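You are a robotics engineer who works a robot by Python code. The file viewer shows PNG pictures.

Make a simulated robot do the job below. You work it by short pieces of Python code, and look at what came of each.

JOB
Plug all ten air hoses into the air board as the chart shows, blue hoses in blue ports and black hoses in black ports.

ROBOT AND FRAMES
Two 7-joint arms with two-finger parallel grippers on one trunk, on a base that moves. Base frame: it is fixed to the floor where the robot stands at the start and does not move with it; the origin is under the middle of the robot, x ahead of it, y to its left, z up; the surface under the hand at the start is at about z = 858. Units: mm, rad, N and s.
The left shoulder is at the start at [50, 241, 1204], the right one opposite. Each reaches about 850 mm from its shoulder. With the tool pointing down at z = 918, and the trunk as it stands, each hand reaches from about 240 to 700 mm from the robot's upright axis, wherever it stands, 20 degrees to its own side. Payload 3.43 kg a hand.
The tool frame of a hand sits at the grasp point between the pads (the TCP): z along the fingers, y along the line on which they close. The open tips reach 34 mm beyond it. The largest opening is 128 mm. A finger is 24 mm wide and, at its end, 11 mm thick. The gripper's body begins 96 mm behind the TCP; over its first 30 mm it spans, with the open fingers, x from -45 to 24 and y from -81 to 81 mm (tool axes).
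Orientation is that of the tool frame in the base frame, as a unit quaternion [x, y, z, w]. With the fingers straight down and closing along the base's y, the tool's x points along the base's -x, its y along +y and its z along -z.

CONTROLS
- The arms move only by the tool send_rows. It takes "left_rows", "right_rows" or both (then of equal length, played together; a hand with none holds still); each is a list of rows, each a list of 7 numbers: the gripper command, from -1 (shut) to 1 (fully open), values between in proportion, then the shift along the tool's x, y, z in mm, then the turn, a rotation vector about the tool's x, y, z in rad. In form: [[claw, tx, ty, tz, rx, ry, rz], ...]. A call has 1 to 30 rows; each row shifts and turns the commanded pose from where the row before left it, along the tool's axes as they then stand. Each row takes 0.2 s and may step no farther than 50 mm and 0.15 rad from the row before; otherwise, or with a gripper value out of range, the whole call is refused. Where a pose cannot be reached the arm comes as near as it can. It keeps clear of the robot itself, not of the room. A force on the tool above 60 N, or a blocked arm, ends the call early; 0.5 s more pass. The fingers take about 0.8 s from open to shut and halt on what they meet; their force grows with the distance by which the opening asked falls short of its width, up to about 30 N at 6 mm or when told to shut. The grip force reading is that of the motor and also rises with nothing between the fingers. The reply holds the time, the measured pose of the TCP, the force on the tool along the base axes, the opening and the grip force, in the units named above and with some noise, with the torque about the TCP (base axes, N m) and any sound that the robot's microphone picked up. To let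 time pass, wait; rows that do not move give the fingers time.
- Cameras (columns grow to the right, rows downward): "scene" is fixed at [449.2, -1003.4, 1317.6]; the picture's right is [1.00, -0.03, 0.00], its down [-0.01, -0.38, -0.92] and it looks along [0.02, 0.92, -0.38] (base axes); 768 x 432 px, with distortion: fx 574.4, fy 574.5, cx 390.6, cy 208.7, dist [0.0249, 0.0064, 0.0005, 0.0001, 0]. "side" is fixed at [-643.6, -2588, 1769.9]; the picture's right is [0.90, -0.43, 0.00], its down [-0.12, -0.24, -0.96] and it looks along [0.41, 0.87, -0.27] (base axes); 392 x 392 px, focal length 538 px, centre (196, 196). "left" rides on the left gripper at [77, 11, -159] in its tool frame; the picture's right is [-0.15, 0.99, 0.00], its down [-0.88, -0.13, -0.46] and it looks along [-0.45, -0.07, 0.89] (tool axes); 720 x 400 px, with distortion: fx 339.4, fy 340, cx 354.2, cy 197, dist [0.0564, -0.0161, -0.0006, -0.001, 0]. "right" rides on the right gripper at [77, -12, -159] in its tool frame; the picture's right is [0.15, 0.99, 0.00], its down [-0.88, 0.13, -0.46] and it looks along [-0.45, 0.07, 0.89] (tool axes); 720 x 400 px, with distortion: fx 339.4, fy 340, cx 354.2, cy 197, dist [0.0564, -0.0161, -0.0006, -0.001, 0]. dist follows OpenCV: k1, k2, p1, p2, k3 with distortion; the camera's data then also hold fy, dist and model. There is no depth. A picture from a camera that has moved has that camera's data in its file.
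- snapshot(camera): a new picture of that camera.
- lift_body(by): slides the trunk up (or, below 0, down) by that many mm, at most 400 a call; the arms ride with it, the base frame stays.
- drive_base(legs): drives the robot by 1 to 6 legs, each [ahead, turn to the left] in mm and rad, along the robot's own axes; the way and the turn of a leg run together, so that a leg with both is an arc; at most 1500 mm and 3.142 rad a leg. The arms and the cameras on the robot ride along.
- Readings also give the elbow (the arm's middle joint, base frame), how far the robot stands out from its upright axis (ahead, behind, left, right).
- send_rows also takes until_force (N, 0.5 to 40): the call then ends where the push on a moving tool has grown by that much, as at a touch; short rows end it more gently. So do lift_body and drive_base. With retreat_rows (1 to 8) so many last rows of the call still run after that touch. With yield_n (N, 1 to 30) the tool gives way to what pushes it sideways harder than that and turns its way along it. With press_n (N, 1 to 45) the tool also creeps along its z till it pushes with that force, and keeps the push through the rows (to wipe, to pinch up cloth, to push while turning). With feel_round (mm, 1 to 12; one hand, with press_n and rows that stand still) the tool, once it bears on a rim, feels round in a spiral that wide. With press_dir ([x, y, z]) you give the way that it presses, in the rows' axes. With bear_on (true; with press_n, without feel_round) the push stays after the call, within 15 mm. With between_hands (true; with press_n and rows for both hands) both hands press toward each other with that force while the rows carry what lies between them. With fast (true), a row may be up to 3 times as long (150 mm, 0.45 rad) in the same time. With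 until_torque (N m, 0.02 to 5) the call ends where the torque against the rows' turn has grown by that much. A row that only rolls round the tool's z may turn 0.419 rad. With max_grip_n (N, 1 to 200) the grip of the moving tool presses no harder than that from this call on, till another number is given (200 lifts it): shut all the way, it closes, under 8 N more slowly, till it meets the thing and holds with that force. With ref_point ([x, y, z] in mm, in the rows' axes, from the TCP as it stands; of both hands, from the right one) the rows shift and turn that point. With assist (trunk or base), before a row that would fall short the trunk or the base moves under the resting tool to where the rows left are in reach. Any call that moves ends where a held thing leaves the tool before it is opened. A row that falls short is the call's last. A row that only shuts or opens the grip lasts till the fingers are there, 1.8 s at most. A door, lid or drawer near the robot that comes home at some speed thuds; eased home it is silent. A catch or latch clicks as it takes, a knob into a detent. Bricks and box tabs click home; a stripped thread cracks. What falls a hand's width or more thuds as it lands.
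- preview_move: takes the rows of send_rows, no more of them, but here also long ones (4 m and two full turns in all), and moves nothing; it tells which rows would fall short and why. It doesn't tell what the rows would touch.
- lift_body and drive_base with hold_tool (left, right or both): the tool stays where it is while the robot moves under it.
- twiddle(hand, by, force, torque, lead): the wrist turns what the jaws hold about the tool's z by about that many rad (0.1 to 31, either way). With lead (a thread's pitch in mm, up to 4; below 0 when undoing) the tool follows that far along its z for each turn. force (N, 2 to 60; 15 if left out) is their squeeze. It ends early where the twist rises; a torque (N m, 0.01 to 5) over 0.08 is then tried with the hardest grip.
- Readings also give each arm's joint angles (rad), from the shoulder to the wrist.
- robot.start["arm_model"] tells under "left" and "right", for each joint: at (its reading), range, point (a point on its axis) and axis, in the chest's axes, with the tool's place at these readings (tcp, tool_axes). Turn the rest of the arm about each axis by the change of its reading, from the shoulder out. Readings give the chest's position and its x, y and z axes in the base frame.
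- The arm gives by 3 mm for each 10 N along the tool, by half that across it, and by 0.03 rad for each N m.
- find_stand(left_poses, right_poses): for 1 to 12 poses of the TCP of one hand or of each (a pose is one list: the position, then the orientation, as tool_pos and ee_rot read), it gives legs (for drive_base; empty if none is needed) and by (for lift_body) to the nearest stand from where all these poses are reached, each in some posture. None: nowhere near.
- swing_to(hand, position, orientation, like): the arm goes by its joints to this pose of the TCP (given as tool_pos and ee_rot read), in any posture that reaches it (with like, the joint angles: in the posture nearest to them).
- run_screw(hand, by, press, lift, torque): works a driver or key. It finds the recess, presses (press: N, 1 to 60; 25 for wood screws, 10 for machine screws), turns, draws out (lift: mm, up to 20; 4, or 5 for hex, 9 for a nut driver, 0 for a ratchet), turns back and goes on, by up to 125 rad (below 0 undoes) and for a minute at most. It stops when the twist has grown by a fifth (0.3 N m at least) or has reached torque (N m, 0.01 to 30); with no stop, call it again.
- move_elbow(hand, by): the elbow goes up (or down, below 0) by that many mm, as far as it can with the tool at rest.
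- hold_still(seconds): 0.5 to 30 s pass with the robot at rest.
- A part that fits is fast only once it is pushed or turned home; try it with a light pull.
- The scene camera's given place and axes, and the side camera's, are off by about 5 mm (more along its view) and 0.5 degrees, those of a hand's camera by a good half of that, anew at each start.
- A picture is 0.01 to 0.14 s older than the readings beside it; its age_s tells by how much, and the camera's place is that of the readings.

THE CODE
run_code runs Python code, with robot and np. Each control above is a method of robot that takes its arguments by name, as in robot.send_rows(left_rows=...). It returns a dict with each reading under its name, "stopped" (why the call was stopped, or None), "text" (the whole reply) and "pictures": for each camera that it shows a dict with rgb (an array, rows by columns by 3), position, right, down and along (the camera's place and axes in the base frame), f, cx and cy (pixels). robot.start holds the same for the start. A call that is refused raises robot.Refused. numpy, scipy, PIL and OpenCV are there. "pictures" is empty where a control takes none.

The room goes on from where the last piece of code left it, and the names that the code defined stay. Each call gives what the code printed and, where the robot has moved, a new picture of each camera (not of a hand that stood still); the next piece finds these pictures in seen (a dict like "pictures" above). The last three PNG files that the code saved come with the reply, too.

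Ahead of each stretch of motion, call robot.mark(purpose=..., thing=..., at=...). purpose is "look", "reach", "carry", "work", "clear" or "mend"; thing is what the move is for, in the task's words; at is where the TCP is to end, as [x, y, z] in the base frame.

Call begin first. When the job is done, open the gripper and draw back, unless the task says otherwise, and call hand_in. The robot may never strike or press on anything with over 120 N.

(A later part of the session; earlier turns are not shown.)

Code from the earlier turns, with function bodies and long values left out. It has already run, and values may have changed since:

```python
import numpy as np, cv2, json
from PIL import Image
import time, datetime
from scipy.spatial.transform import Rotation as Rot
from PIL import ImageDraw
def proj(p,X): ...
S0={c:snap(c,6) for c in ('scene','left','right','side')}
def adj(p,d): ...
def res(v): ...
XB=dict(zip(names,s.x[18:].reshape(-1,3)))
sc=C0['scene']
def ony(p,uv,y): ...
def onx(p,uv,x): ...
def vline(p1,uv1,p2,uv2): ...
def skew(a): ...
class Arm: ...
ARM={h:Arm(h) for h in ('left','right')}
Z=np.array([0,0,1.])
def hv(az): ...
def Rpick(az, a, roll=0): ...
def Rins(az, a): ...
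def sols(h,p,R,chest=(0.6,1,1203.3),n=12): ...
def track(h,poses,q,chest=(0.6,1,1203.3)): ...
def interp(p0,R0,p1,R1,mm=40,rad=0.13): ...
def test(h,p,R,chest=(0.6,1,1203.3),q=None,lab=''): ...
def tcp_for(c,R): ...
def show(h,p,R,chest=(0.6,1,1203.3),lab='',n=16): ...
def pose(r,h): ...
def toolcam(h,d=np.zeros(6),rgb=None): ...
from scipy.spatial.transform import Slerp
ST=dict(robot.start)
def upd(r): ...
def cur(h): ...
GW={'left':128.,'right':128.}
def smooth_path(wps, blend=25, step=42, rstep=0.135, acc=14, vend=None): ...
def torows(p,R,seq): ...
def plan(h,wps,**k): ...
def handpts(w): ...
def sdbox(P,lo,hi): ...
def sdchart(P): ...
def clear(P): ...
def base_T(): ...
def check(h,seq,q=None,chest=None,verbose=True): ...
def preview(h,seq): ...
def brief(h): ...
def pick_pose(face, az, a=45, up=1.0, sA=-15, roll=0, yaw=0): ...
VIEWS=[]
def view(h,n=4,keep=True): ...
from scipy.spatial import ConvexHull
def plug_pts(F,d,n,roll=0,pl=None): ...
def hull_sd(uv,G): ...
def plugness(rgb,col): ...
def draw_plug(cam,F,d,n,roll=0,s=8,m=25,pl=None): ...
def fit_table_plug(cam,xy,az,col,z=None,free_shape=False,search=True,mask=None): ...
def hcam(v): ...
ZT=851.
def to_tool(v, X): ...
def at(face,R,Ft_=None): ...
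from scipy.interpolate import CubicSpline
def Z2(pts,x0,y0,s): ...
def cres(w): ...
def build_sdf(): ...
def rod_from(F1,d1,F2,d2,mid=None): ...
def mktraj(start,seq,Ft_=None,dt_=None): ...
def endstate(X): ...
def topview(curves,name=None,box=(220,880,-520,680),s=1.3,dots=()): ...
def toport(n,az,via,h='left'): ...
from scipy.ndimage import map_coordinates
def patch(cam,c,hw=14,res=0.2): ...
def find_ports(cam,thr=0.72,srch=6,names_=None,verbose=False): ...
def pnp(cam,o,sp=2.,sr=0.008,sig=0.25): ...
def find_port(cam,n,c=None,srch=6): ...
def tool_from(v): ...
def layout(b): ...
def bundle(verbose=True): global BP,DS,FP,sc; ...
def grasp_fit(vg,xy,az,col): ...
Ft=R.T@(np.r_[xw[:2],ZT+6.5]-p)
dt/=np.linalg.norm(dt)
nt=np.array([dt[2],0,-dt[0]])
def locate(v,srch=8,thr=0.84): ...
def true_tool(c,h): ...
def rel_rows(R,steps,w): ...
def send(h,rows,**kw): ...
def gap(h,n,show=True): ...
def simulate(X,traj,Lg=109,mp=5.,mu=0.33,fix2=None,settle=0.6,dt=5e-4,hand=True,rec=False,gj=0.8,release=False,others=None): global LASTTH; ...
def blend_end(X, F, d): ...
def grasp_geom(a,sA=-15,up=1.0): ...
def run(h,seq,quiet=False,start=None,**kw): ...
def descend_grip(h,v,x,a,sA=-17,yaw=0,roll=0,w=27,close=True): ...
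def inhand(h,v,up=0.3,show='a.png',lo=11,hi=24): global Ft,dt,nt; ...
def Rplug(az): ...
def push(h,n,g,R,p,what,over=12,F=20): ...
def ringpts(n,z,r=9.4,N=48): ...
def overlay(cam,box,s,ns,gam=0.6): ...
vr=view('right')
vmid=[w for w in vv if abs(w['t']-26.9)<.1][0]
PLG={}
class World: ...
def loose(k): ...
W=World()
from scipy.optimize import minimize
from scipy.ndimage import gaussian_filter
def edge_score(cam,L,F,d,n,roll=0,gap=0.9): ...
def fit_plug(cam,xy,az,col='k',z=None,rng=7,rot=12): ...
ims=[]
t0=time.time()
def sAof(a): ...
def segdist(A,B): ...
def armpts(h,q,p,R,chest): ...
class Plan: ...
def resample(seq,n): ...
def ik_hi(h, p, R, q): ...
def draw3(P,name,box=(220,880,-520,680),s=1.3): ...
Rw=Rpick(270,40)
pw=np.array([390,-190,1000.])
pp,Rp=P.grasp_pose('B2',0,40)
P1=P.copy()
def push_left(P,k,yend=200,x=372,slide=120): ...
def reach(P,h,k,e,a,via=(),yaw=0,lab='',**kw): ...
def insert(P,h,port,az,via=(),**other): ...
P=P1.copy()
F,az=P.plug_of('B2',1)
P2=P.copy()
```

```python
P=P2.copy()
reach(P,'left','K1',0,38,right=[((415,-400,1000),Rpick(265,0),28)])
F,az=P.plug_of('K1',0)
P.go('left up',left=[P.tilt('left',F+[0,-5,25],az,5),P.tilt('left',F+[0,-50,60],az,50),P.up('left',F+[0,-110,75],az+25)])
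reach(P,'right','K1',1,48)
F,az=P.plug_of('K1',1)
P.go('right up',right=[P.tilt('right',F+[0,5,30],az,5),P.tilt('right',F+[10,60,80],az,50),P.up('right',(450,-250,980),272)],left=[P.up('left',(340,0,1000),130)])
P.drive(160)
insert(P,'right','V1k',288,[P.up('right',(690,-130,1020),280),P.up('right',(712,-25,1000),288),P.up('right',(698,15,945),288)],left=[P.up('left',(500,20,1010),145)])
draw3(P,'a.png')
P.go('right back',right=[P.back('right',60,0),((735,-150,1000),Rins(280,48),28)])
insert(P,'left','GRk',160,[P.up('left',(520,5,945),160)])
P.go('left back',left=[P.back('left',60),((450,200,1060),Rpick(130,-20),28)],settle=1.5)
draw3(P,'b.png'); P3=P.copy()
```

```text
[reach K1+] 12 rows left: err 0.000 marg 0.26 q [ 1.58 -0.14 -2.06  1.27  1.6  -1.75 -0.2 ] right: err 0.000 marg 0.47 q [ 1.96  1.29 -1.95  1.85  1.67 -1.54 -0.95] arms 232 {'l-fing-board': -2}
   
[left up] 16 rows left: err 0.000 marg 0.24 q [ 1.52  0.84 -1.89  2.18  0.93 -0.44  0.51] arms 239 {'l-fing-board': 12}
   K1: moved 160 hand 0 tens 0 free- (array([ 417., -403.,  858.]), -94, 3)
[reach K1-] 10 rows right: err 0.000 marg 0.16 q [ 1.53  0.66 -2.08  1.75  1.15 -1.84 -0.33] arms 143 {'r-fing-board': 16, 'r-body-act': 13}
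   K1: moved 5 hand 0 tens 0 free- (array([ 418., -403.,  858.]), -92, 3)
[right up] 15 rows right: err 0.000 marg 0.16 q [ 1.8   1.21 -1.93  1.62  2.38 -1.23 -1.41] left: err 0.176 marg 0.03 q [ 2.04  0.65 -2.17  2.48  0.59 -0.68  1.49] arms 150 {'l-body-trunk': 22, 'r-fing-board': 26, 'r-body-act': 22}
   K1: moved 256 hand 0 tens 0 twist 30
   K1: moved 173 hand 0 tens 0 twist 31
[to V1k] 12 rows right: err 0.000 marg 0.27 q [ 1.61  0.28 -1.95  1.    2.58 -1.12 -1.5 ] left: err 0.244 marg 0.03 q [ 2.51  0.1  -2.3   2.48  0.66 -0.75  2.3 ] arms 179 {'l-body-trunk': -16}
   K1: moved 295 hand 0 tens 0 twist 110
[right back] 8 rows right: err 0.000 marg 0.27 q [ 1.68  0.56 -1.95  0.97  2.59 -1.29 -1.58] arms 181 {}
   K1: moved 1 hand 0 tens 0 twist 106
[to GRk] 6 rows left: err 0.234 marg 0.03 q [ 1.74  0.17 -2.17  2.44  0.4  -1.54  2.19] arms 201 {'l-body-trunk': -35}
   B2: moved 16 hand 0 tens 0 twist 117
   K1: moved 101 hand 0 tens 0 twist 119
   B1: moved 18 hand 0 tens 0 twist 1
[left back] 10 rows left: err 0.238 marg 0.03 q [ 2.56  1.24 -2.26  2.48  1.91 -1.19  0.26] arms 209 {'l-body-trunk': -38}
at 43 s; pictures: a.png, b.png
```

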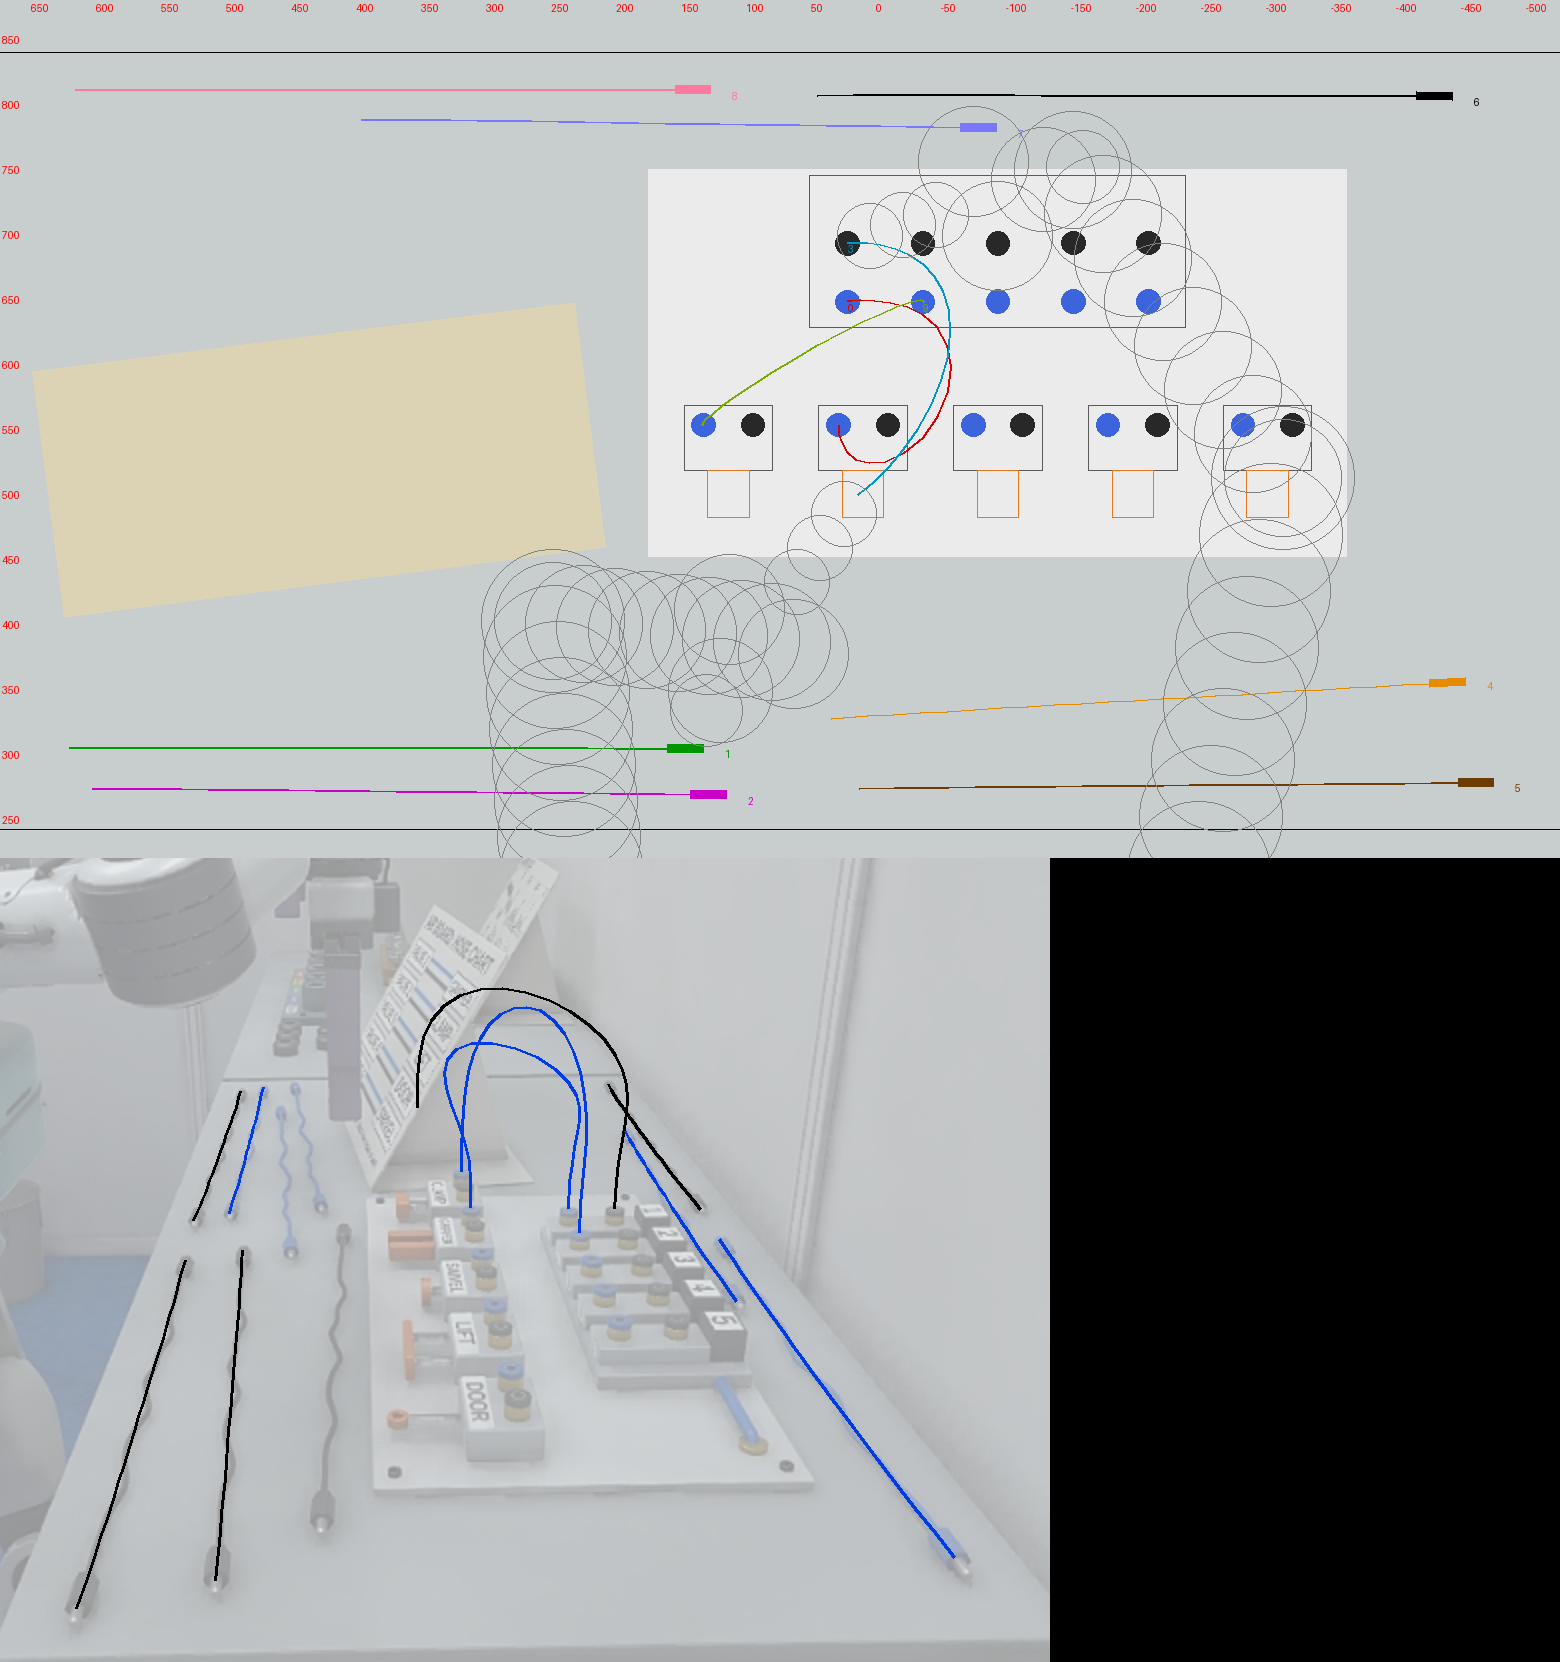

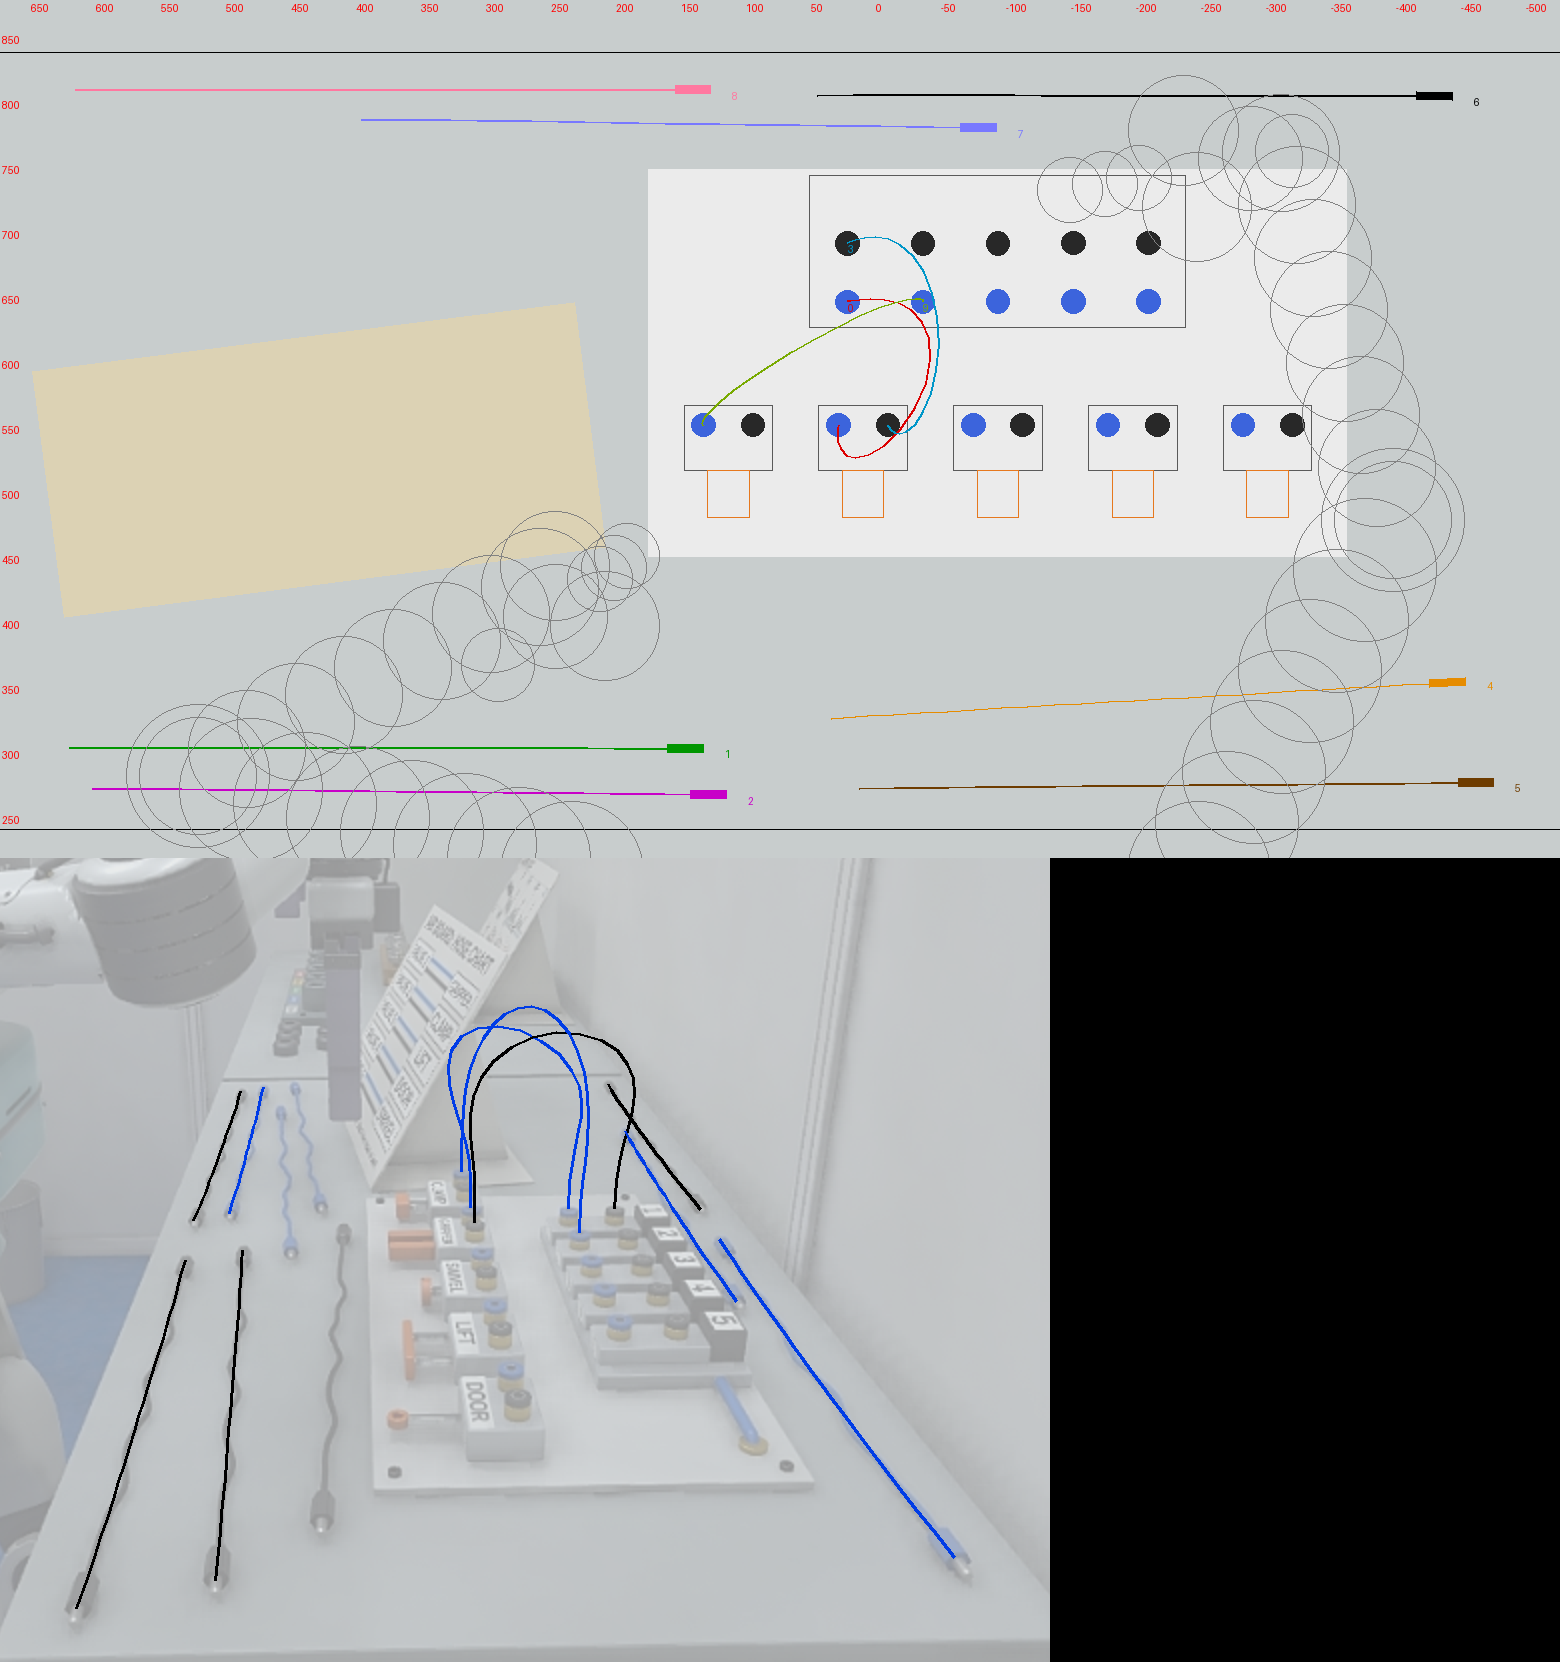

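```python
print('waist bottom',ony(sc,(575/3.2,685/3.2),-125),ony(sc,(690/3.2,595/3.2),100),'bellows',ony(sc,(545/3.2,705/3.2),-60))
P=P2.copy()
reach(P,'left','K1',0,38,right=[((415,-400,1000),Rpick(265,0),28)],rep=False)
F,az=P.plug_of('K1',0)
P.go('left up',left=[P.tilt('left',F+[0,-5,25],az,5),P.tilt('left',F+[0,-50,60],az,50),P.up('left',F+[0,-110,75],az+35)],rep=False)
reach(P,'right','K1',1,48,rep=False)
F,az=P.plug_of('K1',1)
insert(P,'left','GRk',165,[P.up('left',(500,5,935),160)],right=[P.tilt('right',F+[0,5,30],az,5),P.tilt('right',F+[20,80,90],az,50),P.up('right',(520,-220,1000),275)])
P.go('left back',left=[P.back('left',70),((380,220,1020),Rpick(130,-10),28),((255,480,1000),Rpick(95,25),28)])
P.drive(160)
insert(P,'right','V1k',288,[P.up('right',(715,-90,1020),285),P.up('right',(712,-25,990),288),P.up('right',(698,15,945),288)])
P.go('right back',right=[P.back('right',70,0)],settle=1.2)
P3=P.copy()
print('--- order 3')
P=P3.copy()
reach(P,'right','B5',0,42,[((745,-90,1060),Rpick(250,-15),30),((770,-50,1040),Rpick(160,0),30),((795,0,960),Rpick(78,35),30)],yaw=-14)
F,az=P.plug_of('B5',0)
insert(P,'right','V3b',270,[P.tilt('right',F+[-3,-5,40],az-14,5),P.tilt('right',F+[-40,-70,150],az+10,42),P.tilt('right',(730,-110,1020),200,50),P.up('right',(670,-115,975),268)])
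draw3(P,'a.png',box=(400,880,-520,420),s=1.6)
P.go('back',right=[P.back('right',70,0)])
F,az=P.plug_of('B5',1); print(F,az)
reach(P,'right','B5',1,42,[((700,-290,1040),Rpick(285,0),28)])
F,az=P.plug_of('B5',1)
insert(P,'right','LIb',250,[P.tilt('right',F+[-3,5,40],az,5),P.tilt('right',(670,-330,975),(az+250)/2,50),P.up('right',(570,-230,960),255)])
P.go('back',right=[P.back('right',70,0)],settle=1.5)
draw3(P,'b.png',box=(400,880,-520,420),s=1.6); P4=P.copy()
```

```text
waist bottom [[ 115.42 -125.    956.98]] [[111.76 100.   924.46]] bellows [[ 72.93 -60.   918.3 ]]
[to GRk] 15 rows left: err 0.000 marg 0.23 q [ 1.56  0.37 -1.93  1.98  0.45 -1.21  1.71] right: err 0.000 marg 0.16 q [ 1.78  0.92 -1.91  1.28  2.48 -1.31 -1.48] arms 149 {'r-fing-board': 26, 'r-body-act': 22}
   K1: moved 291 hand 0 tens 0 twist -56
[left back] 19 rows left: err 0.000 marg 0.11 q [ 1.64  1.74 -1.62  2.4   1.24 -1.88 -0.88] arms 197 {}
   K1: moved 0 hand 0 tens 0 twist -54
   K1: moved 160 hand 0 tens 0 twist 15
[to V1k] 10 rows right: err 0.000 marg 0.26 q [ 1.62  0.28 -1.96  1.    2.59 -1.12 -1.5 ] arms 372 {}
   B2: moved 68 hand 0 tens 0 twist 120
   K1: moved 259 hand 0 tens 0 twist 133
   B1: moved 33 hand 0 tens 0 twist 1
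[right back] 5 rows right: err 0.000 marg 0.27 q [ 1.65  0.35 -1.94  0.96  2.6  -1.23 -1.54] arms 372 {}
   B2: moved 51 hand 0 tens 0 twist 124
   K1: moved 52 hand 0 tens 0 twist 129
--- order 3
[reach B5+] 34 rows right: err 0.000 marg 0.27 q [ 1.42  0.13 -1.91  0.69  2.48 -0.8   1.96] arms 366 {'r-fing-board': 26, 'r-fing-wall': 25, 'r-body-valves': 20, 'r-body-wall': 4, 'r-arm-wall': 23}
   B2: moved 24 hand 0 tens 0 twist 118
   K1: moved 32 hand 0 tens 0 twist 131
   B4: moved 0 hand 6 tens 1 free+ (array([788., 402., 858.]), 90, 2) free- (array([782., -86., 858.]), -91, 2)
   B1: moved 40 hand 0 tens 0 twist 1
[to V3b] 34 rows right: err 0.000 marg 0.25 q [ 1.6   0.87 -1.91  1.61  2.43 -0.82 -1.3 ] arms 362 {'r-body-valves': 29, 'r-body-wall': 10}
   B5: moved 242 hand 0 tens 4 free- (array([ 824., -392.,  859.]), -87, 4)
[back] 5 rows right: err 0.000 marg 0.37 q [ 1.68  0.97 -1.94  1.59  2.49 -0.94 -1.38] arms 372 {}
   
[ 822.94 -392.4   858.93] 271.1400910376121
[reach B5-] 16 rows right: err 0.065 marg 0.14 q [ 1.41  0.15 -1.98  0.46  1.19 -1.5  -1.15] arms 372 {'r-fing-wall': 8, 'r-body-wall': -21, 'r-arm-wall': 10}
   
[to LIb] 17 rows right: err 0.055 marg 0.32 q [ 1.63  1.45 -1.98  2.19  1.99 -0.59 -0.85] arms 372 {'r-fing-wall': 23, 'r-body-wall': -21, 'r-arm-wall': 14}
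   B5: moved 382 hand 0 tens 0 twist -136
[back] 5 rows right: err 0.000 marg 0.33 q [ 1.67  1.63 -1.92  2.19  2.12 -0.77 -1.01] arms 372 {}
   B5: moved 15 hand 0 tens 0 twist -154
at 43 s; pictures: a.png, b.png
```

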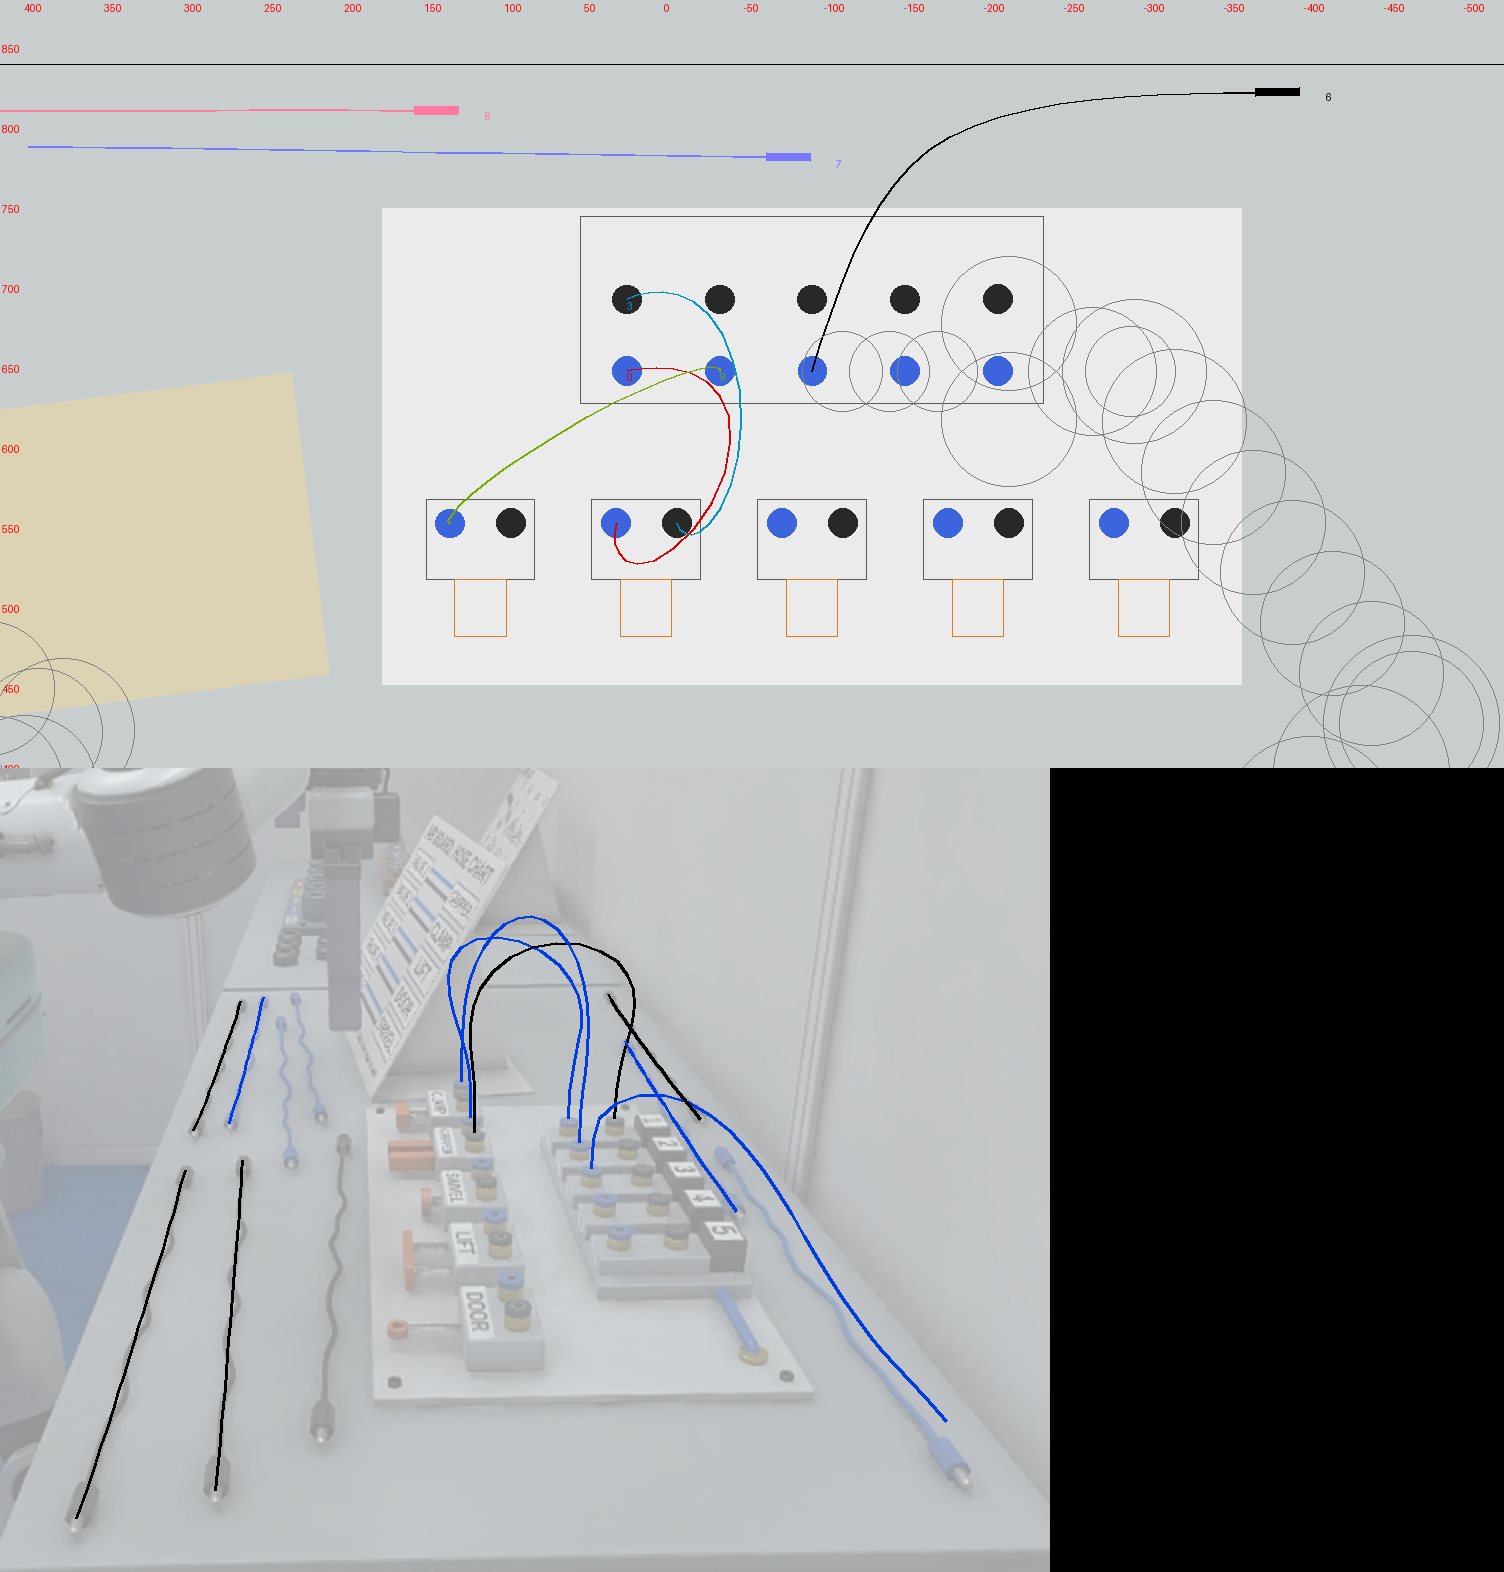

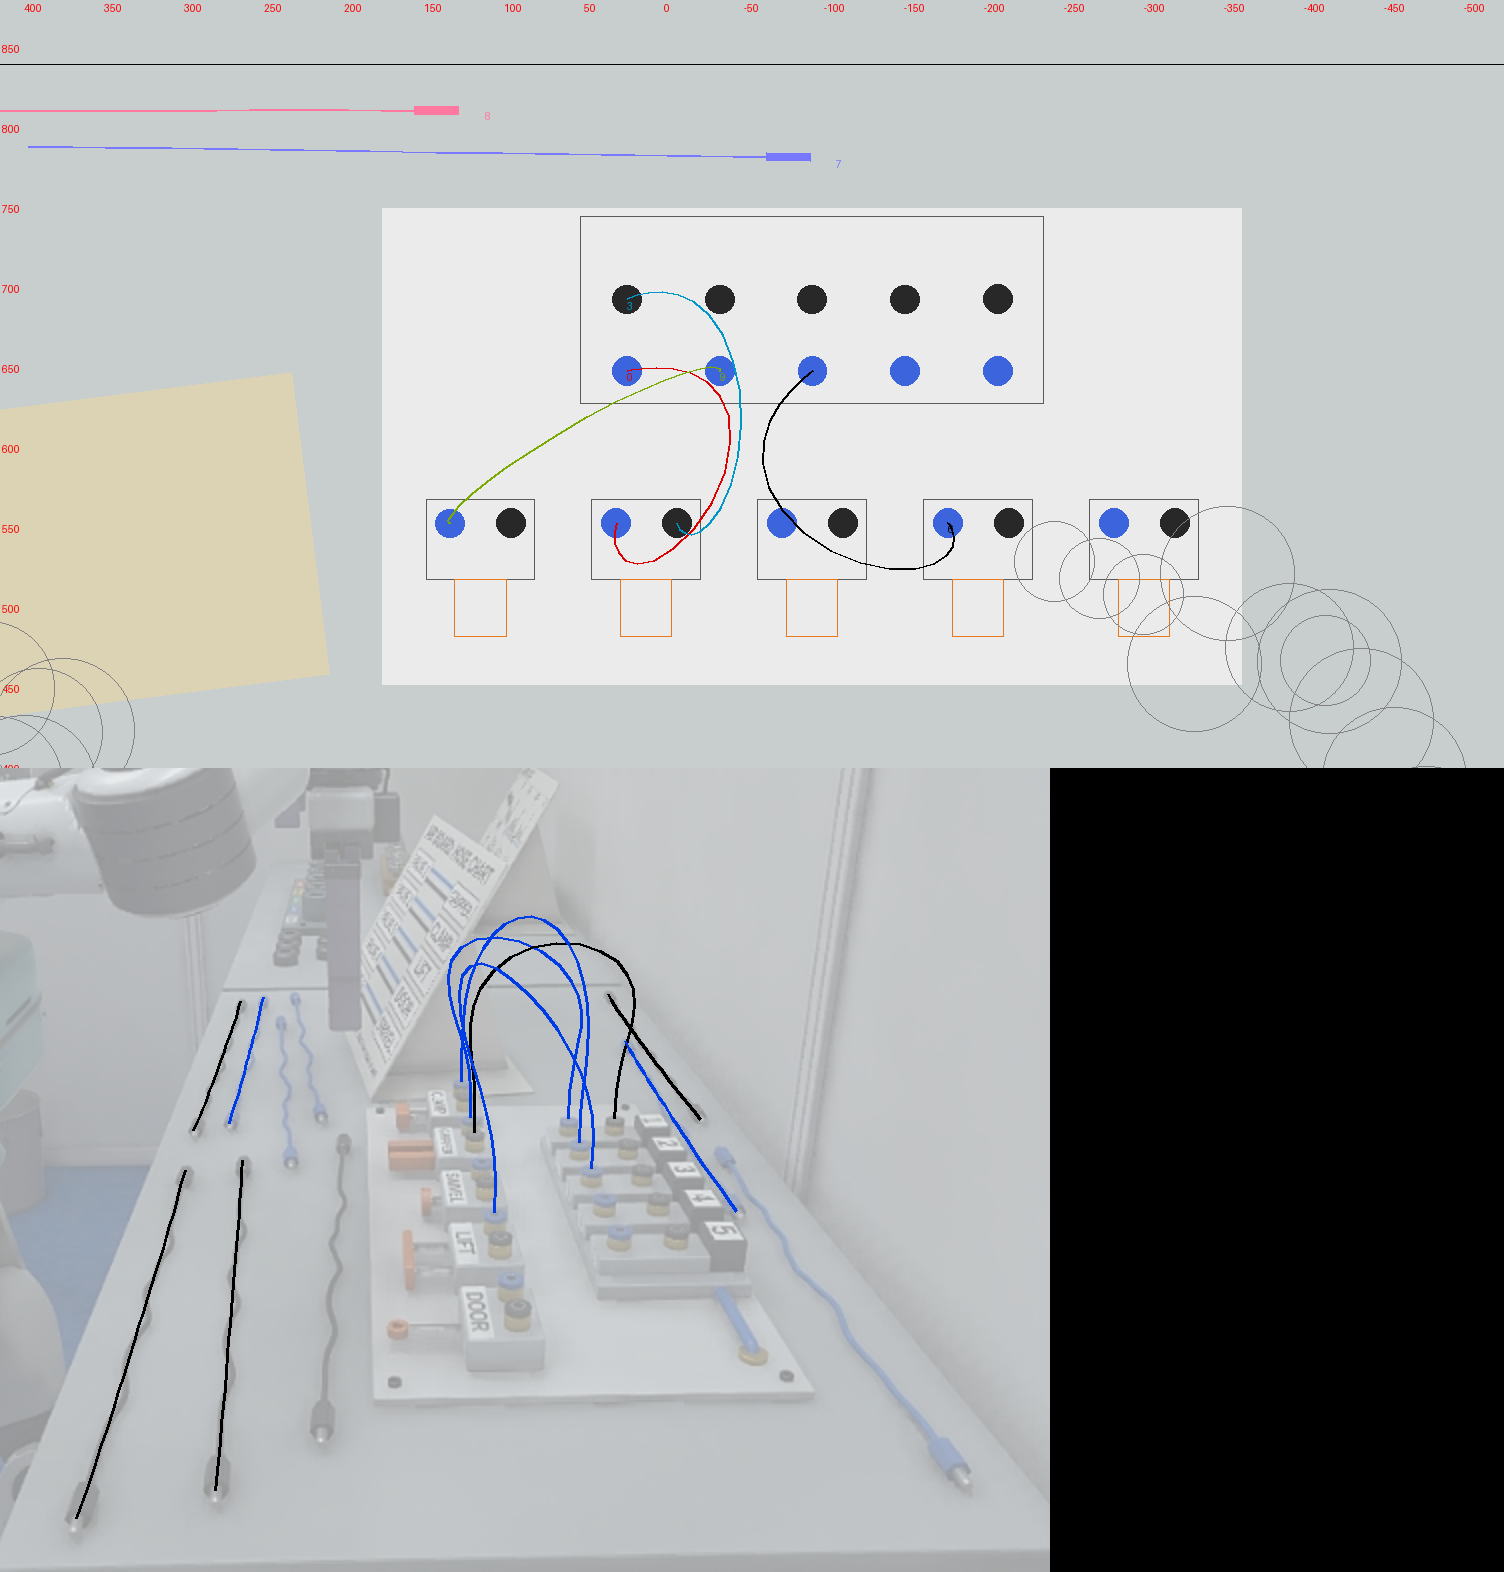

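```python
A=ARM['right']; q0=np.array(ST['right_joint angles'])
for pw,Rw in (((385,-215,1010),Rpick(270,30)),((400,-280,1060),Rpick(265,10)),((420,-260,1050),Rins(240,50))):
    q1,e=A.ik(np.array(pw,float),Rw,[1.7,.5,-1.9,1.7,1.5,-1.5,-.3]); print(q1,e)
    print(np.array([A.fk(q0+(q1-q0)*u)[0] for u in np.linspace(0,1,7)]).round().tolist())
p,R=cur('left'); v=view('left'); p,R=tool_from(v)
robot.mark(purpose='clear',thing='blue hose, second plug',at=(p-R[:,2]*70+Z*10).tolist())
r=send('left',rel_rows(R,[Z*1.5],26))
x=PLG['B2+']; pp,Rp=pick_pose(x[:2],x[2],40,up=0,sA=sAof(40))
seq=smooth_path([(p,R,26),(p-R[:,2]*70+Z*10,R,28),(np.array([370,330,1000.]),Rpick(130,0),28),(pp+Z*60-Rp[:,2]*15,Rp,28),(pp+Z*24,Rp,28)],blend=50); check('left',seq); preview('left',seq)
robot.mark(purpose='reach',thing='second blue hose, first plug',at=pp.tolist())
r=run('left',seq,start=(p,R))
def look_plug(h,xy,az,col,name='a.png',rng=7,rot=12,m=45):
    v=view(h); cl=hcam(v); x,e=fit_plug(cl,xy,az,col,rng=rng,rot=rot); print('plug',x,'score',round(e,2)); draw_plug(cl,np.r_[x[:2],ZT+6.5],hv(x[2]),Z,m=m).save(name); return v,x
v,x=look_plug('left',x[:2],x[2],'b')
```

```text
[ 1.89  0.53 -1.89  2.    1.68 -1.84 -0.17] 2.936404479817178e-06
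[[434.0, -76.0, 1079.0], [350.0, 62.0, 1121.0], [348.0, 146.0, 1226.0], [454.0, 157.0, 1267.0], [556.0, 82.0, 1176.0], [528.0, -62.0, 1039.0], [385.0, -215.0, 1010.0]]
[ 2.    0.96 -1.79  2.    1.77 -1.75 -0.48] 6.282178986720482e-08
[[434.0, -76.0, 1079.0], [368.0, 41.0, 1136.0], [387.0, 99.0, 1263.0], [507.0, 65.0, 1333.0], [611.0, -49.0, 1267.0], [573.0, -181.0, 1127.0], [400.0, -280.0, 1060.0]]
[ 1.74  1.51 -1.65  2.13  1.95 -1.01 -0.51] 7.812057814642517e-07
[[434.0, -76.0, 1079.0], [362.0, -6.0, 1123.0], [370.0, 24.0, 1240.0], [471.0, -25.0, 1322.0], [571.0, -137.0, 1283.0], [559.0, -235.0, 1151.0], [420.0, -260.0, 1050.0]]
left t 43.4 pos [524.1 140.7 931.2] F [-0.5, -0.3, -0.1] T [-0.01, 0.0, 0.0] open 25.6 grip 0.1 q [1.606, 0.614, -2.18, 2.14, 0.185, -1.309, 2.014] stopped None
left 22 rows; ik worst 0.000 margin 0.04 q [ 1.41  1.3  -1.82  2.09  0.91 -1.81 -0.63] {'fing-table': (23, 21), 'fing-act': (6, 0), 'fing-chart': (34, 3)}
every row is in reach
left t 48.2 pos [338.7 489.3 908.1] F [-0.9, 0.0, 0.0] T [-0.01, 0.02, -0.01] open 27.5 grip 0.1 q [1.822, 1.246, -2.276, 2.101, 1.012, -1.724, -0.553] stopped None
   off target [ 0.37 -0.01  0.27] [0.25 0.27 0.36]
plug [335.84 522.32  94.56] score 0.85
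at 48 s; pictures: scene, left, side, a.png
```

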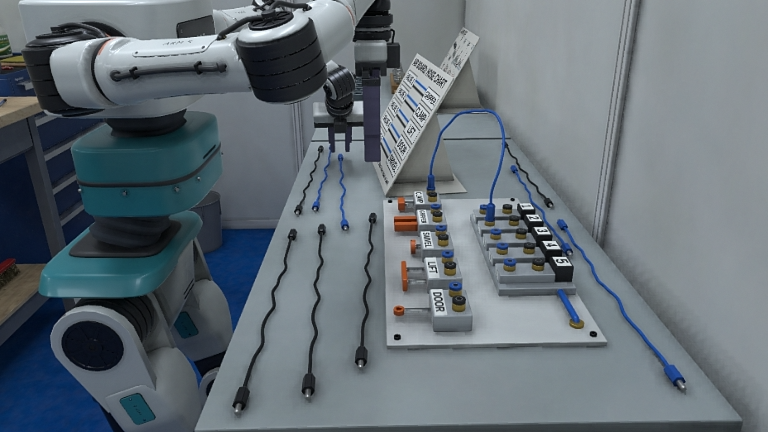

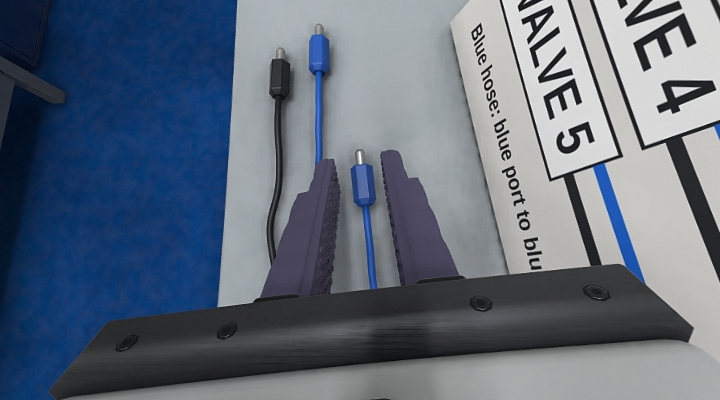

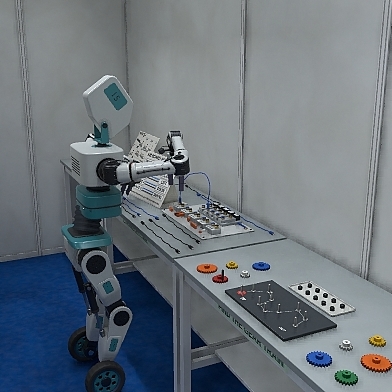

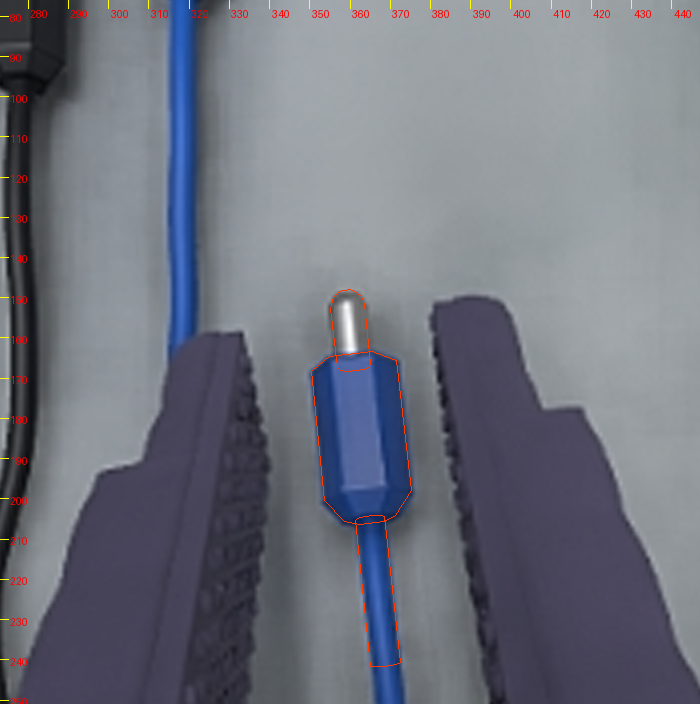

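```python
HOLD={}
def grip(h,v,x,a,yaw=0,roll=0,w=26,sA=None):
    global Ft,dt,nt
    sA=sAof(a) if sA is None else sA
    v1=descend_grip(h,v,x,a,sA=sA,yaw=yaw,roll=roll,w=w); vg=view(h); inhand(h,vg,show='b.png',lo=-sA-6,hi=-sA+6); HOLD[h]=(Ft.copy(),dt.copy(),nt.copy()); return vg
def use(h):
    global Ft,dt,nt
    Ft,dt,nt=HOLD[h]
vg=grip('left',v,x,40)
pw=np.array([388,-185,1000.]); Rw=Rpick(270,35); q1,e=A.ik(pw,Rw,[1.85,.4,-1.95,1.9,1.65,-1.8,-.15]); print(q1,e)
robot.mark(purpose='reach',thing='second blue hose, other plug',at=[385,-160,884])
try:
    r=upd(robot.swing_to(hand='right',position=pw.tolist(),orientation=Rot.from_matrix(Rw).as_quat().tolist(),like=q1.tolist())); print(r['text'])
except robot.Refused as e: print('refused',e)
```

```text
>> ["stopped in row 8 (left hand): the force on the tool changed by as much as was asked; the commanded pose now lies on the row's line, as far along as the tool got"]
left t 50.2 pos [337.2 489.8 883.3] F [-0.8, 0.3, 1.5] T [-0.02, 0.04, 0.01] open 25.6 grip 0.2 q [1.775, 1.243, -2.274, 2.093, 0.976, -1.691, -0.546] stopped stopped in row 8 (left hand): the force on the tool changed by as much as was asked; the commanded pose now lies on the row's line, as far along as the tool got
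corner [337.12 502.44 851.34]
left t 51.0 pos [337.2 489.8 883.4] F [-0.2, -0.3, -0.1] T [-0.02, 0.01, -0.01] open 14.4 grip 30.1 q [1.775, 1.244, -2.274, 2.093, 0.976, -1.693, -0.546] stopped None
sA -20.0 Ft [ 7.56  0.   41.19] dt [0.76 0.   0.65]
[ 1.87  0.36 -1.93  1.9   1.7  -1.85 -0.11] 1.6786742860115447e-06
time: 56.8
left_tool_pos: [335.5, 490.4, 883.0]
left_ee_rot: [0.638, 0.689, 0.233, -0.252]
left_force: [0.9, -0.4, 1.9]
left_ft_torque: [0.0, -0.05, -0.02]
left_opening: 14.4
left_grip_force: 30.6
left_joint angles: [1.777, 1.243, -2.278, 2.096, 0.974, -1.691, -0.543]
left_elbow: [161.2, 530.8, 1205.4]
right_tool_pos: [387.4, -185.1, 1000.7]
right_ee_rot: [-0.674, 0.675, -0.212, -0.212]
right_force: [-0.3, -0.6, -0.6]
right_ft_torque: [-0.01, -0.01, 0.0]
right_opening: 128.0
right_grip_force: 0.2
right_joint angles: [2.033, 0.297, -2.08, 1.895, 1.817, -1.714, -0.152]
right_elbow: [320.8, -315.9, 1321.7]
trunk travel left (down, up): [-367.0, 34.0]
robot x, y, heading: [0.3, -2.3, 0.0]
stands out: [469.0, 280.0, 599.0, 379.0]
chest position: [-0.6, -1.1, 1193.3]
chest axes: [[1.0, 0.0, 0.0], [0.0, 1.0, 0.0001], [0.0, -0.0001, 1.0]]
at 57 s; pictures: scene, right, left, side, b.png
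```

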